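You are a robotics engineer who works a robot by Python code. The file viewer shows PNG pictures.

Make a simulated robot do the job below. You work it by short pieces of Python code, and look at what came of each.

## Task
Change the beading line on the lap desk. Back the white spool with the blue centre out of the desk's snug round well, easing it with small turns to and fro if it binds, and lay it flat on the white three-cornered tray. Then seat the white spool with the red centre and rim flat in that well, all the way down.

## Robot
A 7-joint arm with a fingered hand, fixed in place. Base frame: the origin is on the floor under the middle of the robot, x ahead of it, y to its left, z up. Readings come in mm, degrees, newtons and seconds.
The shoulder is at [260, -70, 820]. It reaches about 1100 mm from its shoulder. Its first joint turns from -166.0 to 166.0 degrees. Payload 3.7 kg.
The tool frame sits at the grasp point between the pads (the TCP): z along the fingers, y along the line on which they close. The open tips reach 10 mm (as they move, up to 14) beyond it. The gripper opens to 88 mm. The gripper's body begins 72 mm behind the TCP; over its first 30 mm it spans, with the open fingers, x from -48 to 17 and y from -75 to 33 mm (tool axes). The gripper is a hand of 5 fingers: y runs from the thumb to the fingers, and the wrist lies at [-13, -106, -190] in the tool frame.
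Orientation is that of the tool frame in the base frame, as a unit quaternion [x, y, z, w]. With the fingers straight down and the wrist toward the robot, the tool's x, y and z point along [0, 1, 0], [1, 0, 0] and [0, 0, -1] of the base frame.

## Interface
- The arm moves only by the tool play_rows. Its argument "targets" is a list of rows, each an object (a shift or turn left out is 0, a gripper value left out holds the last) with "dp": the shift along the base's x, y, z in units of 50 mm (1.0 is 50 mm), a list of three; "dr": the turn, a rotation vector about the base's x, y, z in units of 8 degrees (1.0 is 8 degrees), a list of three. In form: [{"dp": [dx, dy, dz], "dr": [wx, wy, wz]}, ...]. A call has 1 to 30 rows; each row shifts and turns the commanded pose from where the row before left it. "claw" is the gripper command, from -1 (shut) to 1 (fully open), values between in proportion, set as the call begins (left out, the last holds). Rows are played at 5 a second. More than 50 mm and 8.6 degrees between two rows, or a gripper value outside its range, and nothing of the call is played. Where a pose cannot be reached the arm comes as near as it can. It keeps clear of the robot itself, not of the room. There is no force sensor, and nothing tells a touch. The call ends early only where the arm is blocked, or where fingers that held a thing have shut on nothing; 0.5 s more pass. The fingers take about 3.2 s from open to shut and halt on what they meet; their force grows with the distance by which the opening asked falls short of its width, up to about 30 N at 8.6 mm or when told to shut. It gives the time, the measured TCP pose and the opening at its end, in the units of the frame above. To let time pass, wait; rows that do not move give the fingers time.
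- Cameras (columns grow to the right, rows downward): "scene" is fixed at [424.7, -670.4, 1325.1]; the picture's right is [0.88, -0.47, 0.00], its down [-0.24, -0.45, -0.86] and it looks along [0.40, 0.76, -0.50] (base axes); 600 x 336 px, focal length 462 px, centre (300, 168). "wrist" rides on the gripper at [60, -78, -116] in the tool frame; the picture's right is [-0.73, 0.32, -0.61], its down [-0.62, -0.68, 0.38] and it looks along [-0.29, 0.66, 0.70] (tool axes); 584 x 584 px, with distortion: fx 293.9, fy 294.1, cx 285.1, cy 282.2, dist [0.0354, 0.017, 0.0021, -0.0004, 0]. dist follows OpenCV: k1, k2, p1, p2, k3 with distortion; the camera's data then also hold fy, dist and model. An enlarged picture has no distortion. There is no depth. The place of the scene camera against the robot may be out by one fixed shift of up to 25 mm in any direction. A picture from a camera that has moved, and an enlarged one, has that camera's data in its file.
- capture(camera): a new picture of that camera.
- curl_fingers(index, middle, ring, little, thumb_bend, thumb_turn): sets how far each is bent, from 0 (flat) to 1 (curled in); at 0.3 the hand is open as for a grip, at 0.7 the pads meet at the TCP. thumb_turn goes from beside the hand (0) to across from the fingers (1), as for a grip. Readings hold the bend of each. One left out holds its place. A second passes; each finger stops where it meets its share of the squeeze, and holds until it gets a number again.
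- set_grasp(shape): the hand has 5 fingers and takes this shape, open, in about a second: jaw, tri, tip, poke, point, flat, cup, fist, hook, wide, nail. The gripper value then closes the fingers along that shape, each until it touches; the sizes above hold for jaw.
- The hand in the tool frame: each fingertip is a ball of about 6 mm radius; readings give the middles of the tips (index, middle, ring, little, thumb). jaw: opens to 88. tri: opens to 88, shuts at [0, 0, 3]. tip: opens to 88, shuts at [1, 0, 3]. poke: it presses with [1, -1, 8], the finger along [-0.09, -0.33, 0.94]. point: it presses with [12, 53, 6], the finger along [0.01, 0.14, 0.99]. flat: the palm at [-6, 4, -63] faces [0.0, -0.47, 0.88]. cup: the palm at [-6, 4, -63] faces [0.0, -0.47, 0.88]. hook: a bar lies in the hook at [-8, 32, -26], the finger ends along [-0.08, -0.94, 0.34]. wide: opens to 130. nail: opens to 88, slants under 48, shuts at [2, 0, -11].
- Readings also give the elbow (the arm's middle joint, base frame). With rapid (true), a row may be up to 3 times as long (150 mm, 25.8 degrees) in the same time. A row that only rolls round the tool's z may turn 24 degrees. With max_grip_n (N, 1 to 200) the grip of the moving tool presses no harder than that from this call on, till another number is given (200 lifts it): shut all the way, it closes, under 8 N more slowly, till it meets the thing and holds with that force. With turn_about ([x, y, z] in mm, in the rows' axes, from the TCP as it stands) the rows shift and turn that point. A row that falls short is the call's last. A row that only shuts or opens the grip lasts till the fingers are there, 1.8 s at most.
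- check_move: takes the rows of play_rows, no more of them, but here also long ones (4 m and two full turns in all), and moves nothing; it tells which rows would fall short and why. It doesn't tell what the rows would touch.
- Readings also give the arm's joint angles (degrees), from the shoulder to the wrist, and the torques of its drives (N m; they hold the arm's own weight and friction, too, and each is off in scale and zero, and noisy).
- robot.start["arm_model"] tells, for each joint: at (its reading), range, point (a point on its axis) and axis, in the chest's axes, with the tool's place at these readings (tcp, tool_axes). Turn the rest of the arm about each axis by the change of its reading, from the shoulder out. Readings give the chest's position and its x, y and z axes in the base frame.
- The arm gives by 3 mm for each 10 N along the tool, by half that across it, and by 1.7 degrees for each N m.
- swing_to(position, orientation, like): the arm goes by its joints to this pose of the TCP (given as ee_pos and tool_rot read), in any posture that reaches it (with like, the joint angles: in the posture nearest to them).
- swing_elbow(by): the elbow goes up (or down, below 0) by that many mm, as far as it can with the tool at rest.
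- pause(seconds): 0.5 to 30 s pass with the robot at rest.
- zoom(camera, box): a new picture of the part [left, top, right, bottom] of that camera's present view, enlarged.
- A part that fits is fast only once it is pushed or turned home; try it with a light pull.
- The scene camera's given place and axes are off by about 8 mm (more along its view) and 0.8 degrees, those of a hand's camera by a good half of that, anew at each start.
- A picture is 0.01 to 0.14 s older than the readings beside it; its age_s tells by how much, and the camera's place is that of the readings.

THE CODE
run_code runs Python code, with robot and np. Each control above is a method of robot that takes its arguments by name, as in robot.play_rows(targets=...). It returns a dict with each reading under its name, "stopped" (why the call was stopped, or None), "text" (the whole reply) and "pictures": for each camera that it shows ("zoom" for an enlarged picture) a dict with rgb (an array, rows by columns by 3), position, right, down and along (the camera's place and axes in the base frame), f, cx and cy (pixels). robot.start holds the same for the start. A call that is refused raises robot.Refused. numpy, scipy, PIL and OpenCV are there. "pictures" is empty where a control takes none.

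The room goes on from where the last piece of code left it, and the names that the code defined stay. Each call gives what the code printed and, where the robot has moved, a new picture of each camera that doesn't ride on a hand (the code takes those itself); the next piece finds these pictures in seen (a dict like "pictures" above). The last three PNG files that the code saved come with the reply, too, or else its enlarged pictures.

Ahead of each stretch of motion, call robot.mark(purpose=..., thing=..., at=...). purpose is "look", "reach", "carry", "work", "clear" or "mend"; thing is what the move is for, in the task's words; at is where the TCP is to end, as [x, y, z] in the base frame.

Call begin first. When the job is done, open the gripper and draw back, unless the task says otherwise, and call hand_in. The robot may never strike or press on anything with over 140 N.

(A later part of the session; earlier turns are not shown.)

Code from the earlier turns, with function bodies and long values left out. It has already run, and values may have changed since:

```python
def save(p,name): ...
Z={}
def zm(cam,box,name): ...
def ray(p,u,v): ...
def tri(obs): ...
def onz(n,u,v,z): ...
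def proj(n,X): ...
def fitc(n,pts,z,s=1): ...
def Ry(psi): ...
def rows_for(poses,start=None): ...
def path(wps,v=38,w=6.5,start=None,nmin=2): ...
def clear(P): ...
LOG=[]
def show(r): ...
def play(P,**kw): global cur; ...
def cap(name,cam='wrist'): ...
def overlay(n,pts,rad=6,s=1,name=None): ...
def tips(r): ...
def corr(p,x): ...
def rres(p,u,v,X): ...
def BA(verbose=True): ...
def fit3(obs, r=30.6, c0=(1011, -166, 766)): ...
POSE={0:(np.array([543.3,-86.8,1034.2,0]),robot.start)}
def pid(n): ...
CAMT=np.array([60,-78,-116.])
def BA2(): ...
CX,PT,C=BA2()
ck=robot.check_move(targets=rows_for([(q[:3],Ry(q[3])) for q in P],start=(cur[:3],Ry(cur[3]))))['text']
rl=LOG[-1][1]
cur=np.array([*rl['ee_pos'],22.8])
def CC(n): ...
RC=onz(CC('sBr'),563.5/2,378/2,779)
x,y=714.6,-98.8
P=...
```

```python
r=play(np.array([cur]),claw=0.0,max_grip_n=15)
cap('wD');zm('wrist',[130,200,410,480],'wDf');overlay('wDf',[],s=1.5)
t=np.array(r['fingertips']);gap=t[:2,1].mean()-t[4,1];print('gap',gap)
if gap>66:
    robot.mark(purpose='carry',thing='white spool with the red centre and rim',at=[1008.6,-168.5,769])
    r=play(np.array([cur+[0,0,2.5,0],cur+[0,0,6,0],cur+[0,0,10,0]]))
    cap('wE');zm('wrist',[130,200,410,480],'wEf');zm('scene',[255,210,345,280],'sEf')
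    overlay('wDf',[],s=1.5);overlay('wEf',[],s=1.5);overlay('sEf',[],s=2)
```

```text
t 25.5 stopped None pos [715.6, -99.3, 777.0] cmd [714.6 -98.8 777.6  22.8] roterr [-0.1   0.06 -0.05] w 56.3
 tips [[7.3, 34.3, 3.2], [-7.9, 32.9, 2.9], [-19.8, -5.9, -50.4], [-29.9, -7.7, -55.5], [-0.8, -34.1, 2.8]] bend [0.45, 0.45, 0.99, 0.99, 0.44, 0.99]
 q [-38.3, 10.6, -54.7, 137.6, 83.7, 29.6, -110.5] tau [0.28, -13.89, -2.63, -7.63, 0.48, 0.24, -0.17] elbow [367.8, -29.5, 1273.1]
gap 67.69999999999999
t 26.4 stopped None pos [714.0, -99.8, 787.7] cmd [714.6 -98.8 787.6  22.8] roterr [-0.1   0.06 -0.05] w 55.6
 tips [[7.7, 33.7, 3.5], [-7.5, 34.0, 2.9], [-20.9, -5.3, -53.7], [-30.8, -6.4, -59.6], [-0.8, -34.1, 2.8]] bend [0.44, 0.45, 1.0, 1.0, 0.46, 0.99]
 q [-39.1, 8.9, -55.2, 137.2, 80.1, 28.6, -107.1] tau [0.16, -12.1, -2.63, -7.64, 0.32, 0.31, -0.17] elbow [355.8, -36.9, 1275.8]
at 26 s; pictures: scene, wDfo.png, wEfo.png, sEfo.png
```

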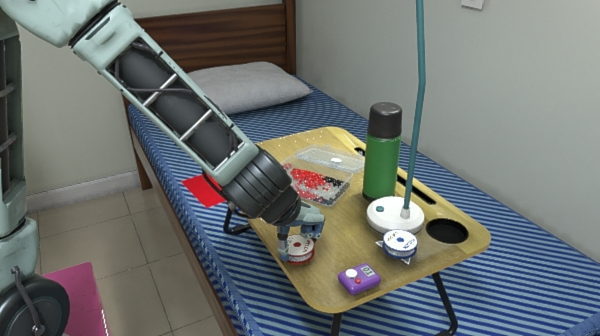

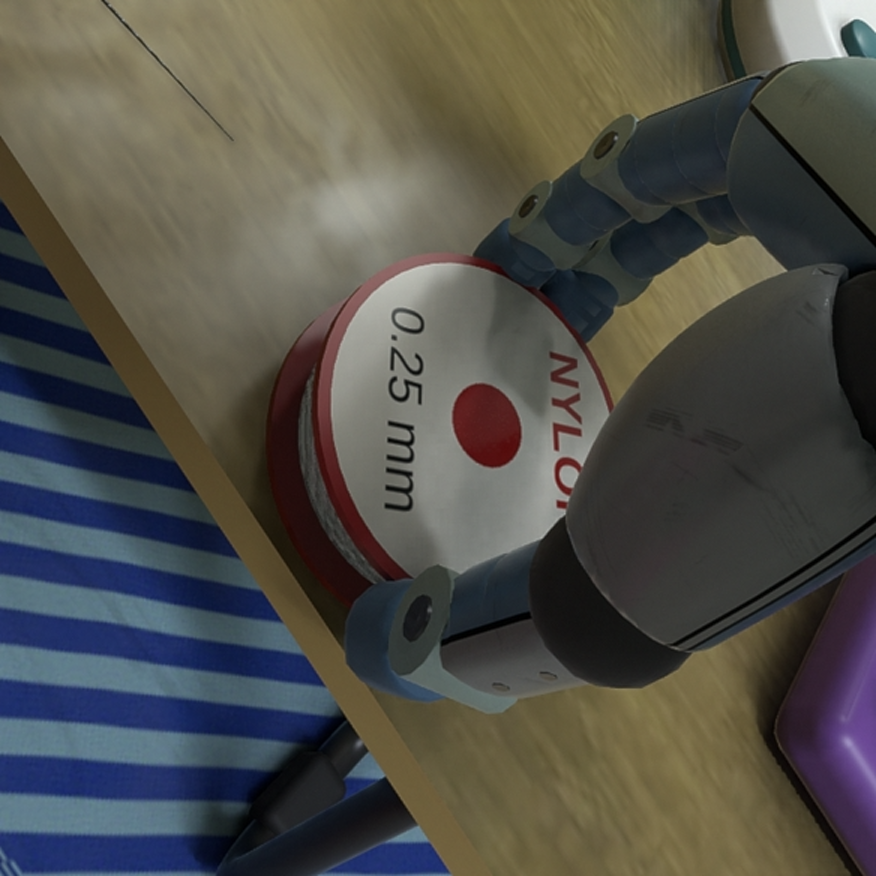

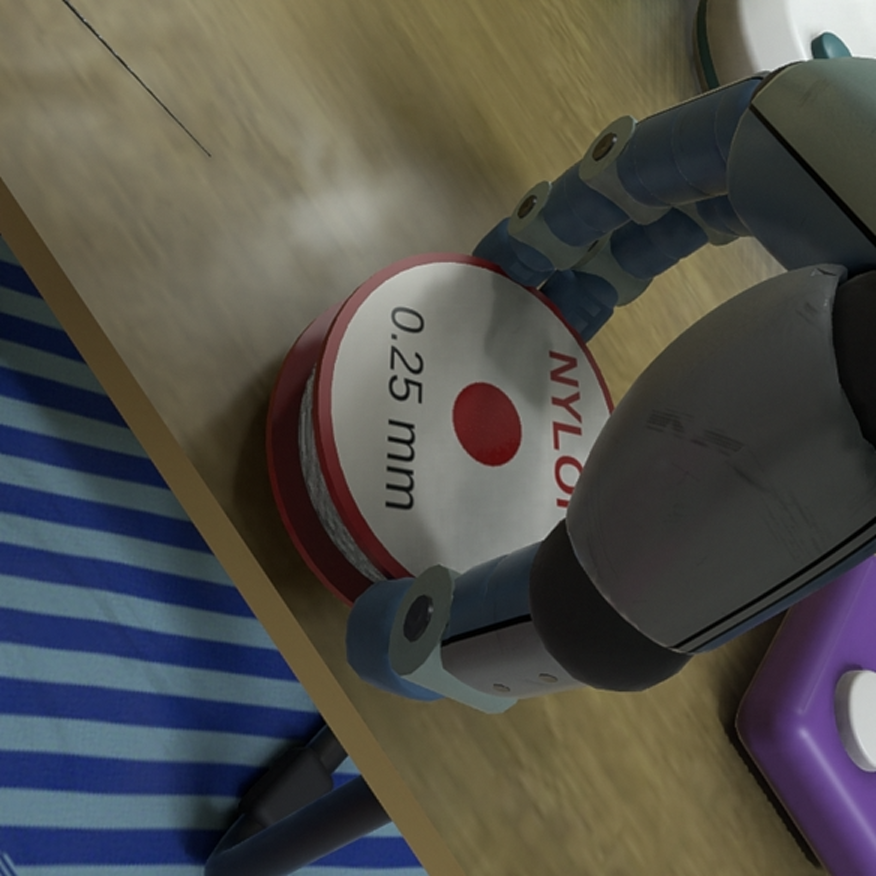

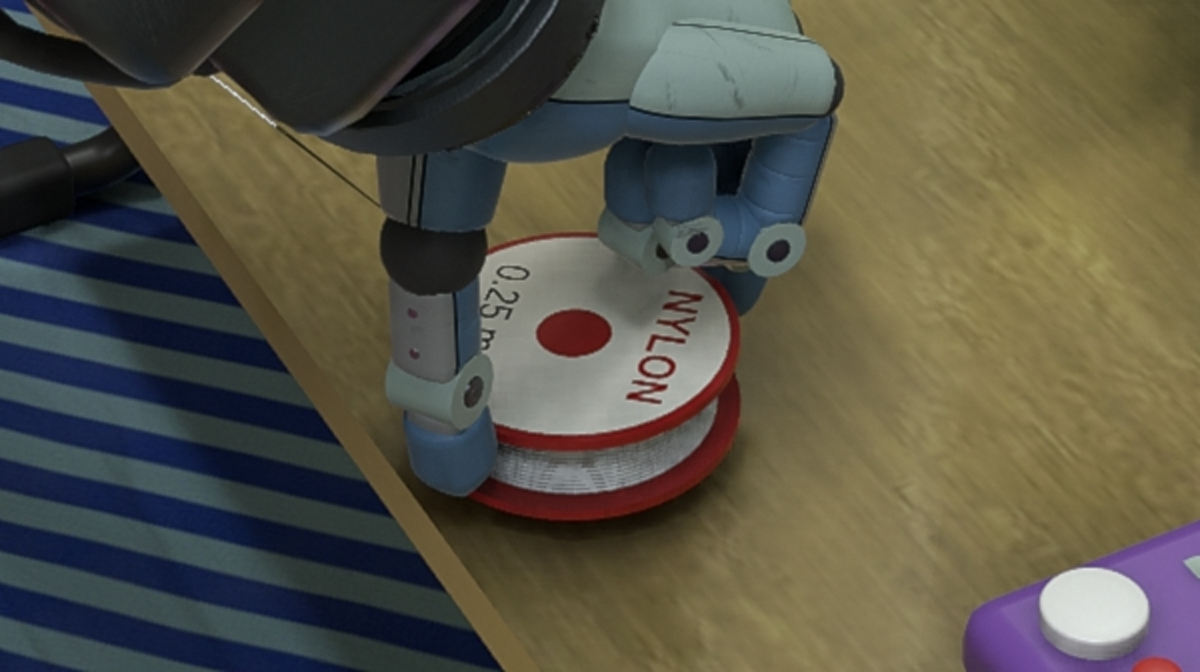

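```python
print(tri([(CC('wEf'),487/1.5,423.5/1.5),(CC('sEf'),574/2,333/2)]),Z['wE']['position']-Ry(22.8)@CAMT)
print(fit3([(CC('wEf'),[(318,410),(362,289),(445,253),(560,313),(611,405),(395,573),(343,505)],1.5),(CC('sEf'),[(490,250),(580,232),(715,277),(740,335),(700,405),(580,439),(505,431)],2)],r=30.4,c0=(716,-98,790)))
P=path([(719,-102,808,23.3),(790,-165,846,32),(900,-228,848,46),(975,-214,832,54),(1003.5,-175.5,808,55),(1008.2,-169,790,55)],v=28)
print(len(P),clear(P))
robot.mark(purpose='carry',thing='white spool with the red centre and rim',at=[1008.2,-169,769])
r=play(P)
cap('wF');zm('wrist',[170,215,410,455],'wFf');zm('scene',[415,195,480,245],'sFf')
overlay('wFf',[],s=1.5);overlay('sFf',[],s=2)
```

```text
(array([716.4, -97.5, 788.1]), [0.2, 0.2]) [714.55626101 -98.88557335 786.6       ]
(array([716.8, -97. , 787.7,  -0.4,   1. ]), np.float64(0.74))
17 [ 35.  76. 139.]
t 30.3 stopped None pos [1008.3, -168.9, 790.2] cmd [1008.2 -169.   790.    55. ] roterr [-0.03 -0.11 -0.17] w 54.2
 tips [[7.7, 33.7, 3.5], [-7.5, 34.0, 2.9], [-21.0, -4.0, -55.0], [-30.9, -5.2, -59.4], [-0.8, -34.1, 2.8]] bend [0.44, 0.45, 1.0, 1.0, 0.48, 0.99]
 q [-8.9, 48.1, -43.1, 77.3, 72.5, 73.4, -105.8] tau [-0.05, -41.98, -5.99, -8.17, 0.71, 0.29, -0.17] elbow [628.1, -41.3, 1111.1]
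at 30 s; pictures: scene, sFf.png, wFfo.png, sFfo.png
```

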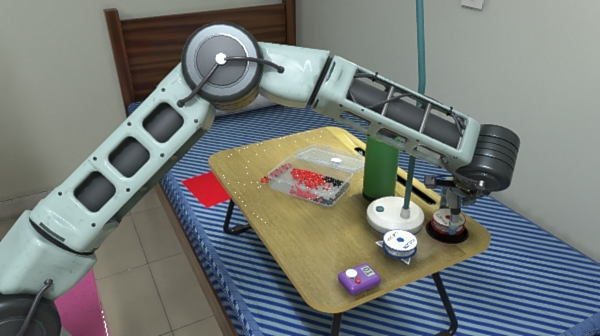

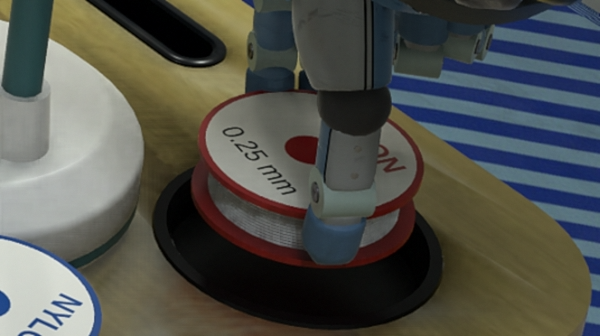

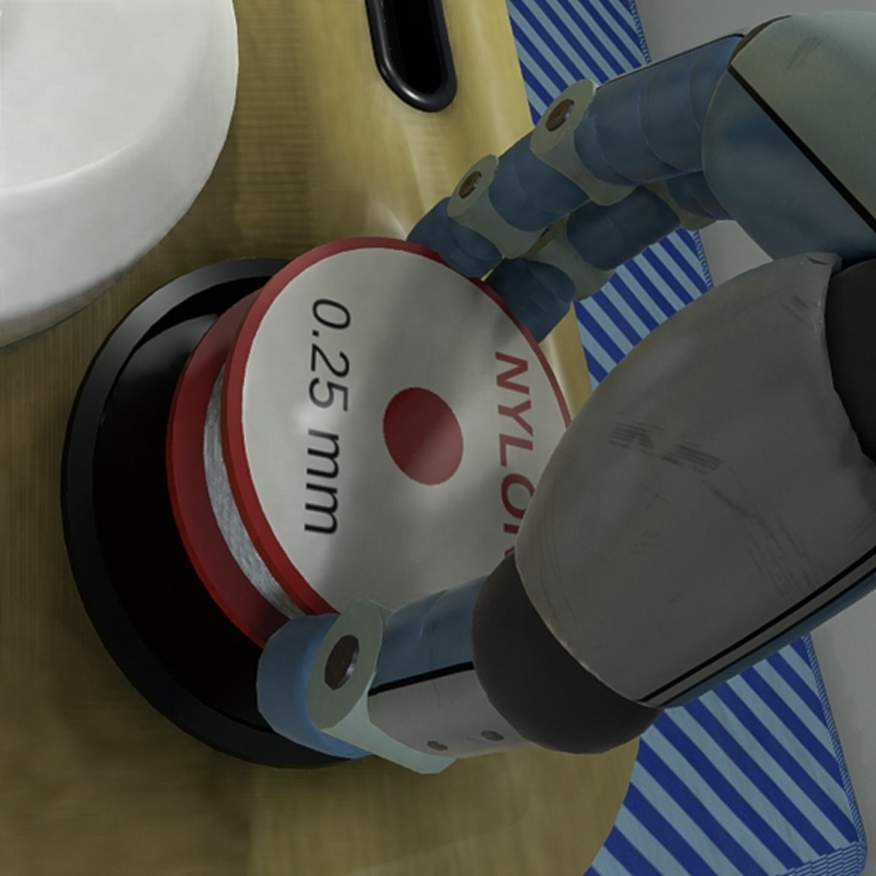

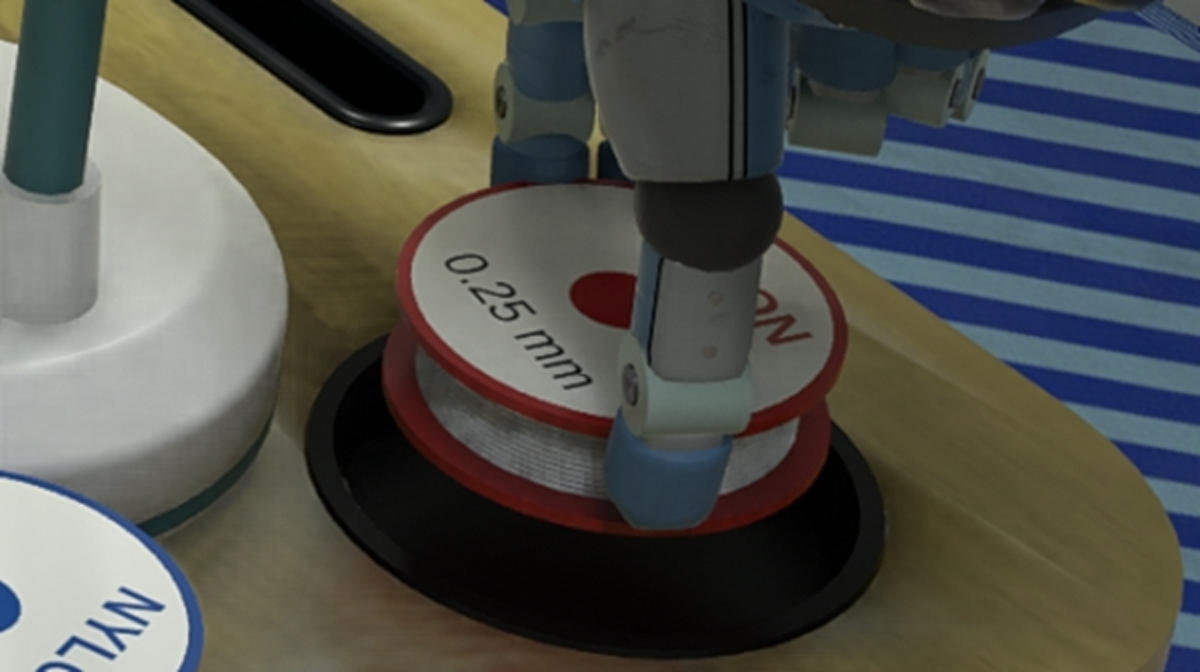

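```python
c,e=tri([(CC('wFf'),423/1.5,435.5/1.5),(CC('sFf'),617/2,300/2)]);print(c,e,Z['wF']['position']-Ry(55)@CAMT)
wc=fitc(CC('wFf'),[(67,490),(118,330),(190,271),(260,257),(190,735),(103,635)],762,1.5);print('well',wc)
d=np.array([1008.7,-167.5])-c[:2];print('shift',d)
if np.linalg.norm(d)<4:
    x,y=cur[:2]+d*0.8
    robot.mark(purpose='carry',thing='white spool with the red centre and rim',at=[float(x),float(y),768.3])
    r=play(np.array([(x,y,786,55),(x,y,781,55),(x,y,776,55),(x,y,772,55),(x,y,769.7,55),(x,y,768.3,55)]))
    cap('wG');zm('wrist',[170,215,410,455],'wGf');zm('scene',[415,200,480,250],'sGf')
    overlay('wGf',[],s=1.5);overlay('sGf',[],s=2);print(Z['wG']['position']-Ry(55)@CAMT)
```

```text
[1010.5 -164.4  790.2] [0.3, 0.3] [1007.88808469 -167.62072673  790.9       ]
well (array([1009.5, -166.1,   41.1]), np.float64(0.2))
shift [-1.8 -3.1]
t 31.8 stopped None pos [1006.5, -171.8, 768.7] cmd [1006.8 -171.5  768.3   55. ] roterr [-0.03 -0.11 -0.17] w 53.4
 tips [[6.1, 34.1, 3.4], [-7.2, 33.9, 4.1], [-21.0, -4.0, -55.0], [-30.9, -5.2, -59.4], [-0.8, -34.1, 2.8]] bend [0.45, 0.45, 1.0, 1.0, 0.47, 1.0]
 q [-8.4, 49.0, -42.0, 78.4, 73.2, 72.0, -107.6] tau [0.83, -38.8, -6.3, -7.04, 0.08, 0.16, -0.06] elbow [632.7, -43.3, 1101.4]
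[1007.28808469 -170.02072673  769.        ]
at 32 s; pictures: scene, sGf.png, wGfo.png, sGfo.png
```

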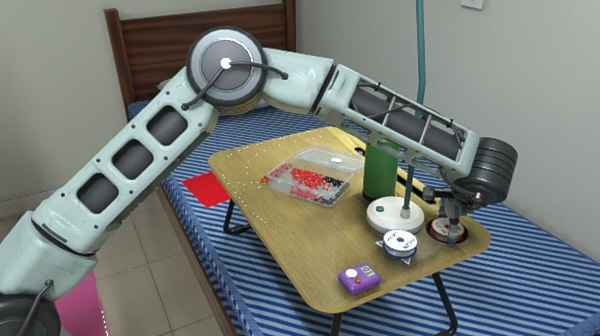

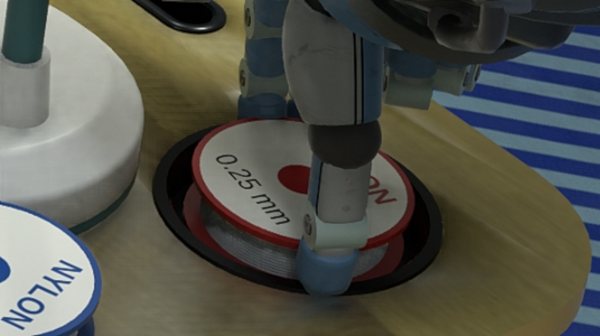

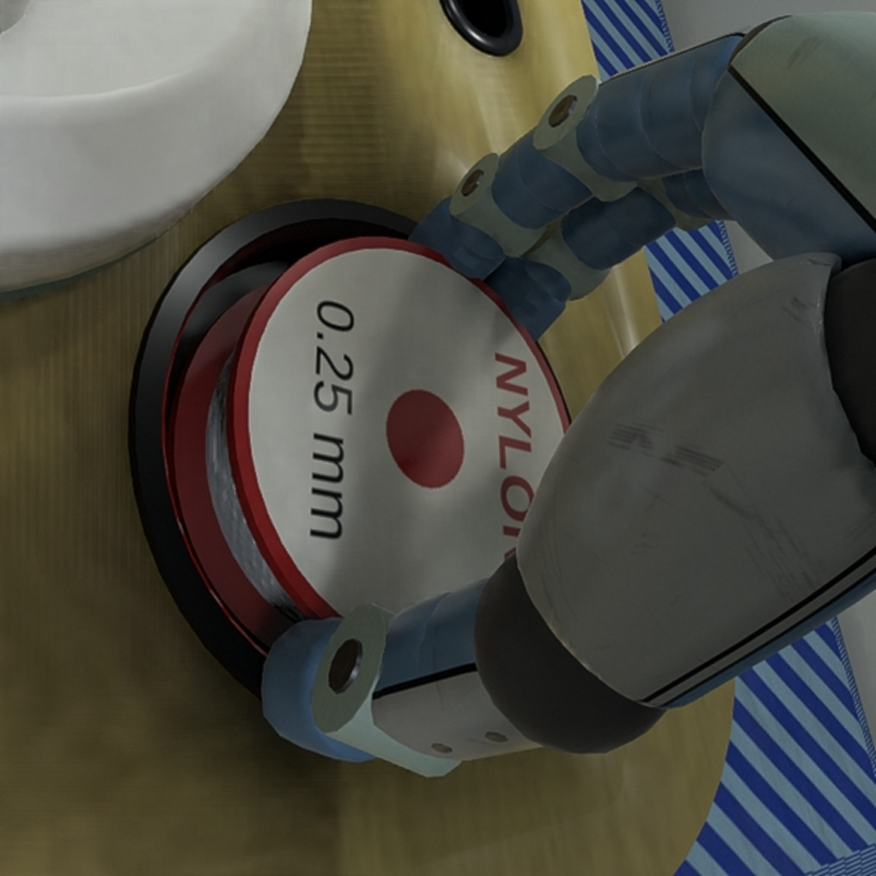

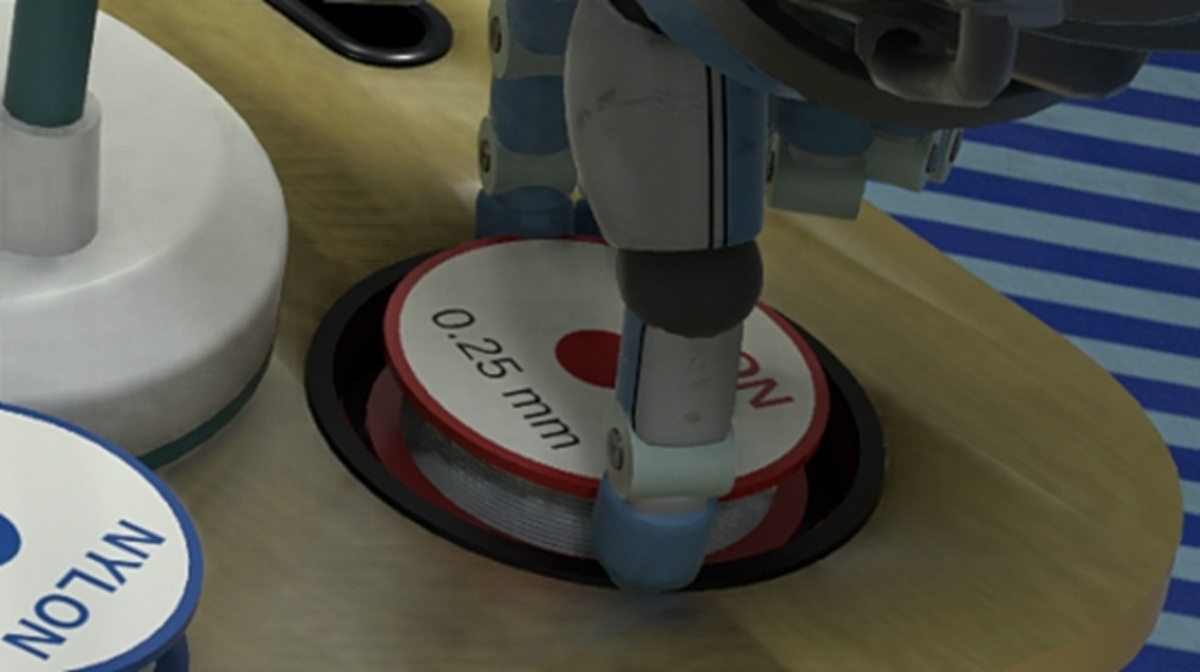

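```python
print(tri([(CC('wGf'),425/1.5,438.5/1.5),(CC('sGf'),602/2,358/2)]))
robot.mark(purpose='clear',thing='white spool with the red centre and rim',at=[float(cur[0]),float(cur[1]),768.3])
r=play(np.array([cur]),claw=0.7)
cap('wH');zm('wrist',[170,215,410,455],'wHf');zm('scene',[415,200,480,250],'sHf')
overlay('wHf',[],s=1.5);overlay('sHf',[],s=2);print(Z['wH']['position']-Ry(55)@CAMT)
```

```text
(array([1008. , -168.1,  771.1]), [0.5, 0.5])
t 34.0 stopped None pos [1006.6, -172.2, 768.8] cmd [1006.8 -171.5  768.3   55. ] roterr [ 0.07 -0.14 -0.17] w 76.4
 tips [[6.7, 40.3, 4.7], [-6.9, 47.8, 3.2], [-21.3, -5.7, -48.2], [-31.0, -6.3, -54.7], [-0.1, -38.3, 3.2]] bend [0.38, 0.32, 0.96, 0.98, 0.36, 0.98]
 q [-8.3, 49.0, -42.0, 78.4, 73.2, 72.0, -107.7] tau [0.31, -37.17, -5.67, -7.0, -0.06, 0.03, -0.14] elbow [631.6, -45.6, 1101.1]
[1007.28808469 -170.52072673  769.        ]
at 34 s; pictures: scene, sHf.png, wHfo.png, sHfo.png
```

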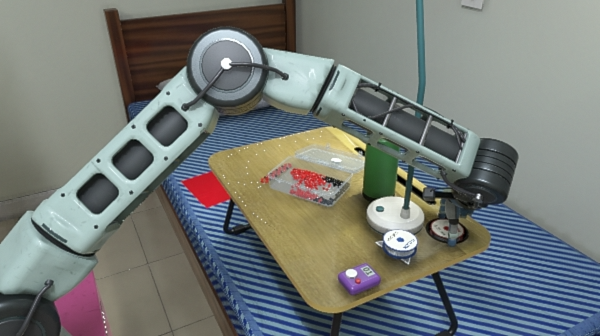

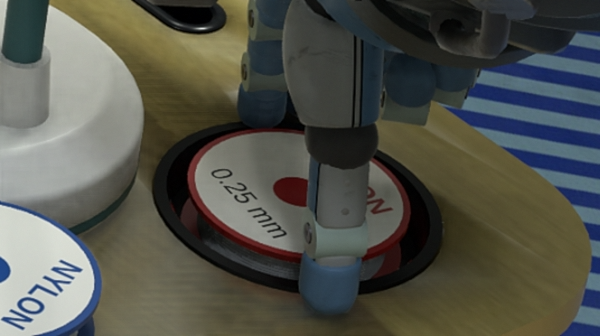

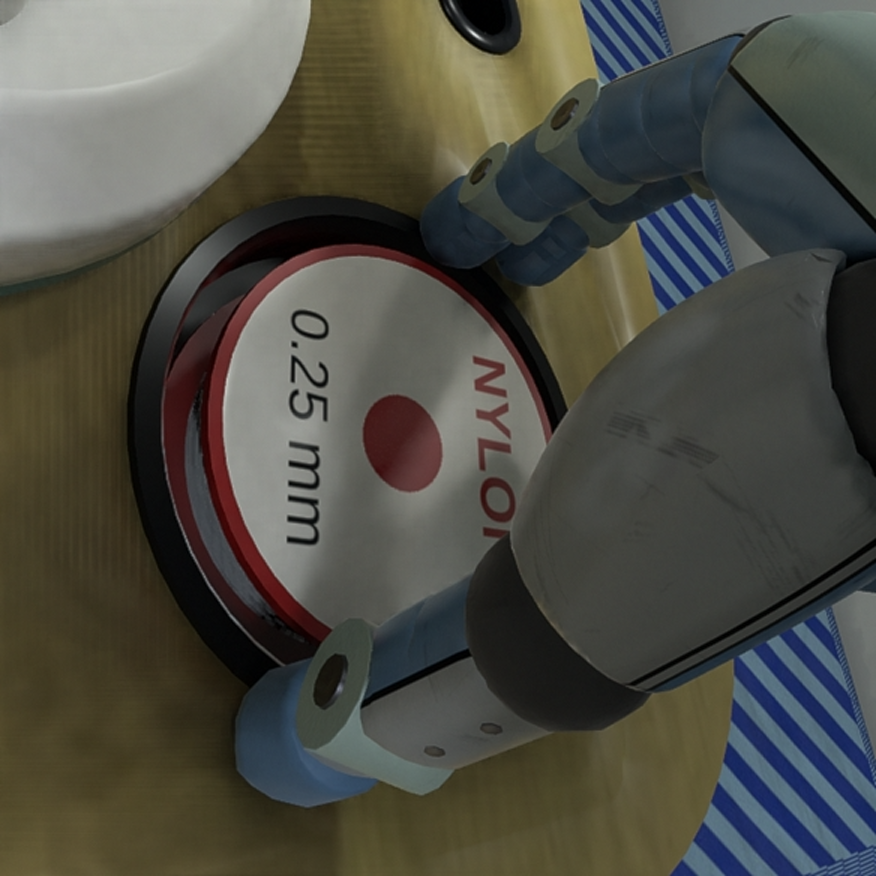

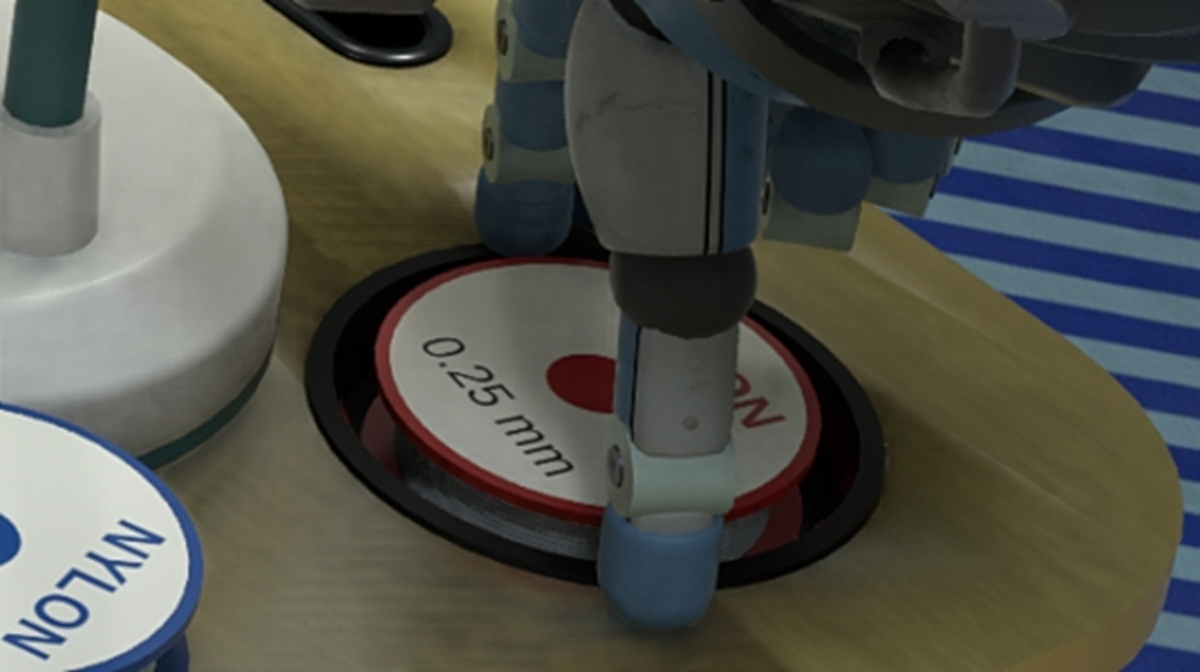

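```python
c,e=tri([(CC('wHf'),402/1.5,443/1.5),(CC('sHf'),593/2,383/2)]);print('red',c,e)
b,e=tri([(CC('w3f'),403/1.5,475/1.5),(CC('s3f'),596/2,371/2)]);print('blue seated',b,e)
fr=fit3([(CC('wHf'),[(208,410),(255,284),(350,243),(470,296),(551,430),(320,620),(240,530)],1.5),(CC('sHf'),[(376,347),(425,279),(525,257),(770,332),(821,425),(770,497),(560,504),(440,446)],2)],r=30.4,c0=(1008,-168,768));print(fr)
print(fit3([(CC('w3f'),[(207,450),(255,318),(360,272),(480,330),(545,440),(300,655),(235,570)],1.5),(CC('s3f'),[(380,335),(430,270),(530,247),(770,320),(823,410),(770,482),(560,490),(440,430)],2)],r=30.4))
if abs(c[2]-b[2])<1.3 and np.abs(fr[0][3:]).max()<2:
    P=np.vstack([[cur+[0,0,5,0]],path([(1006,-172.5,800,55),(985,-215,850,54),(900,-275,900,45)],v=32,start=cur+[0,0,5,0])]);print(clear(P))
    robot.mark(purpose='clear',thing='white spool with the red centre and rim',at=[900,-275,900])
    r=play(P,claw=1.0)
    cap('wI');zm('scene',[420,212,476,248],'sIw');zm('scene',[330,190,500,300],'sIa')
    overlay('wI',[],s=1.5);overlay('sIw',[],s=2);overlay('sIa',[],s=2)
```

```text
red [1007.3 -167.9  766.8] [0.4, 0.4]
blue seated [1009.3 -166.8  767.7] [0.0, 0.0]
(array([1007.7, -167.8,  767. ,    0.1,   -0.1]), np.float64(1.41))
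(array([1009.7, -166.7,  767.6,    0.3,    0. ]), np.float64(0.75))
[ 53.  79. 142.]
t 36.4 stopped None pos [900.6, -277.0, 900.8] cmd [ 900. -275.  900.   45.] roterr [ 0.11 -0.04  0.23] w 84.9
 tips [[7.0, 49.7, 2.6], [-7.2, 49.0, 3.1], [-20.5, -6.4, -47.5], [-29.8, -6.1, -52.0], [0.1, -50.6, 0.7]] bend [0.32, 0.31, 0.95, 0.96, 0.33, 0.97]
 q [-6.2, 35.1, -50.8, 86.5, 66.1, 77.7, -104.1] tau [0.13, -32.88, -5.76, -9.41, 0.59, 0.33, -0.09] elbow [552.3, -71.5, 1185.5]
at 36 s; pictures: scene, wIo.png, sIwo.png, sIao.png
```

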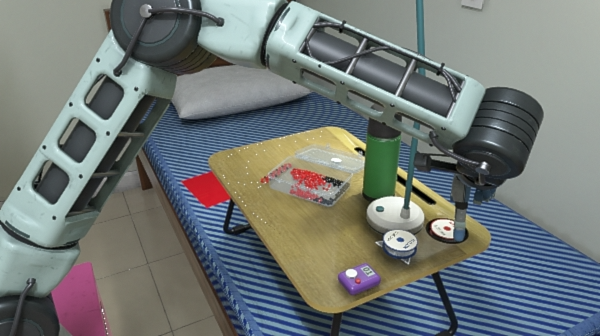

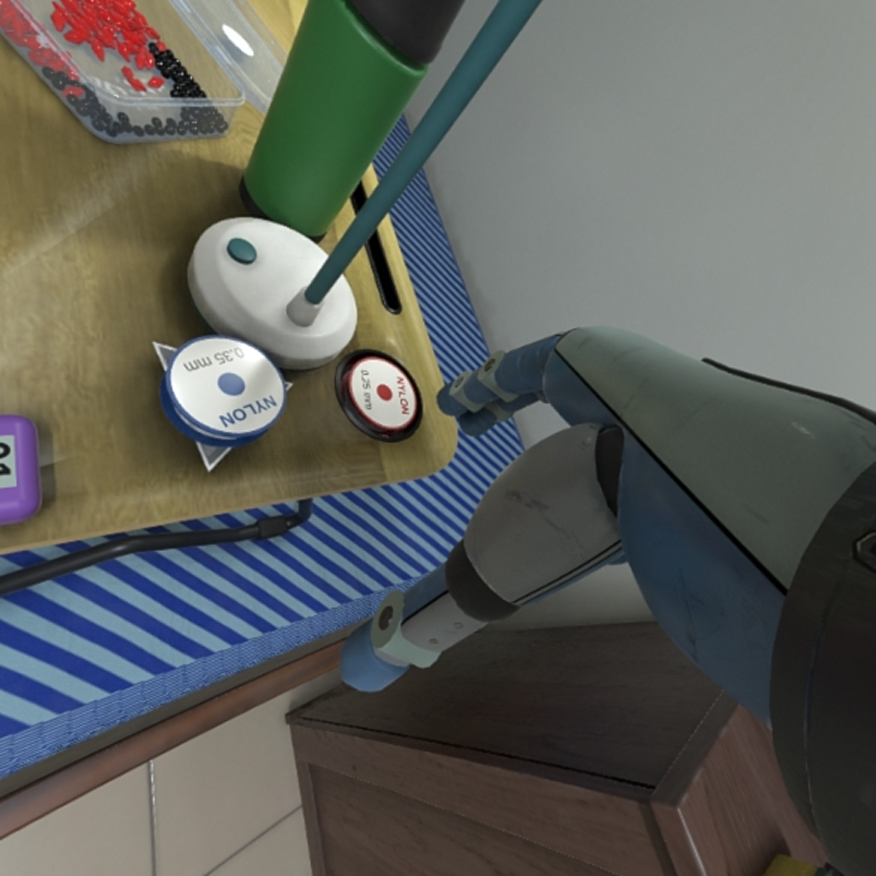

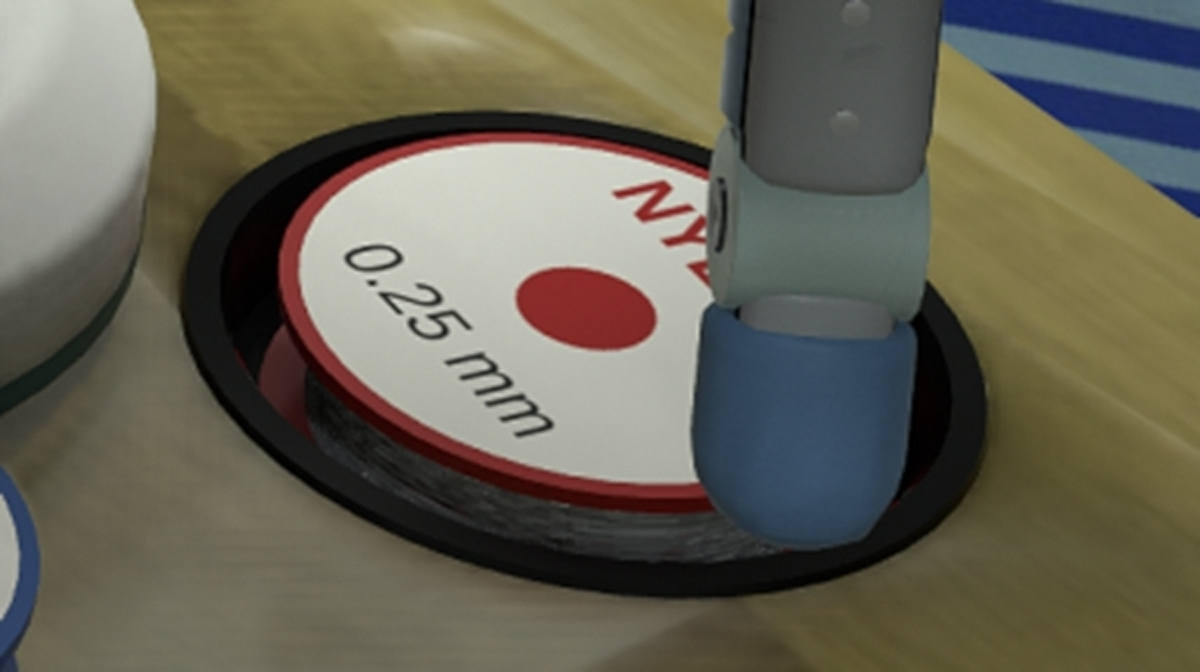

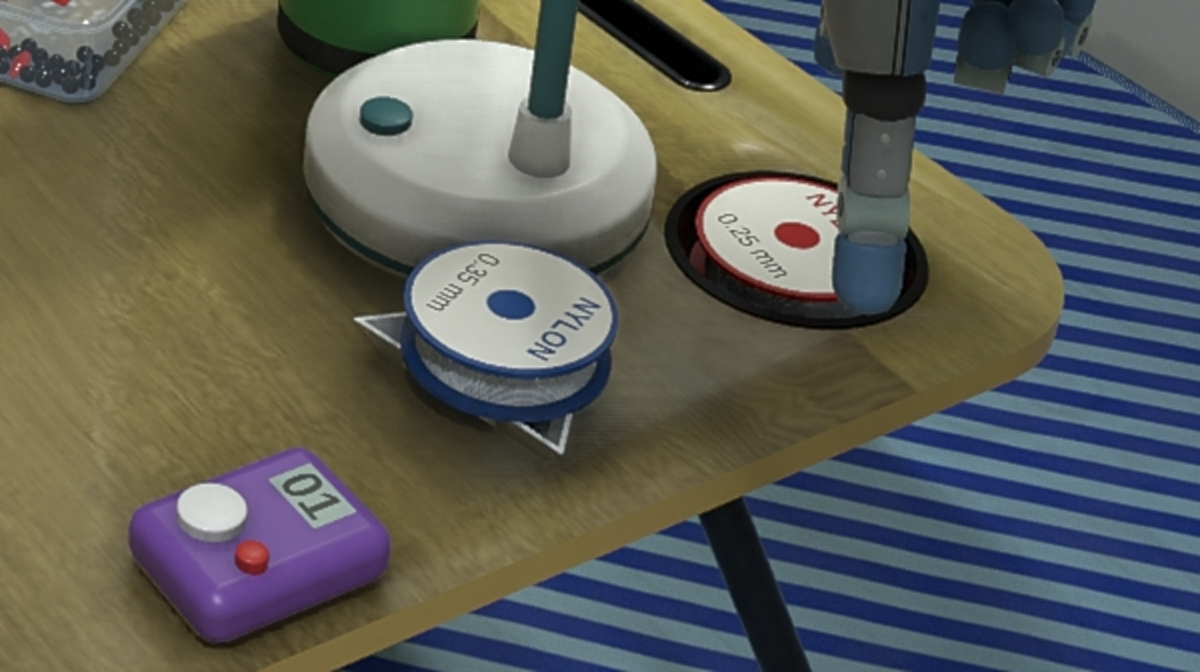

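Request:
hand_in()

```text
Handed in.
```

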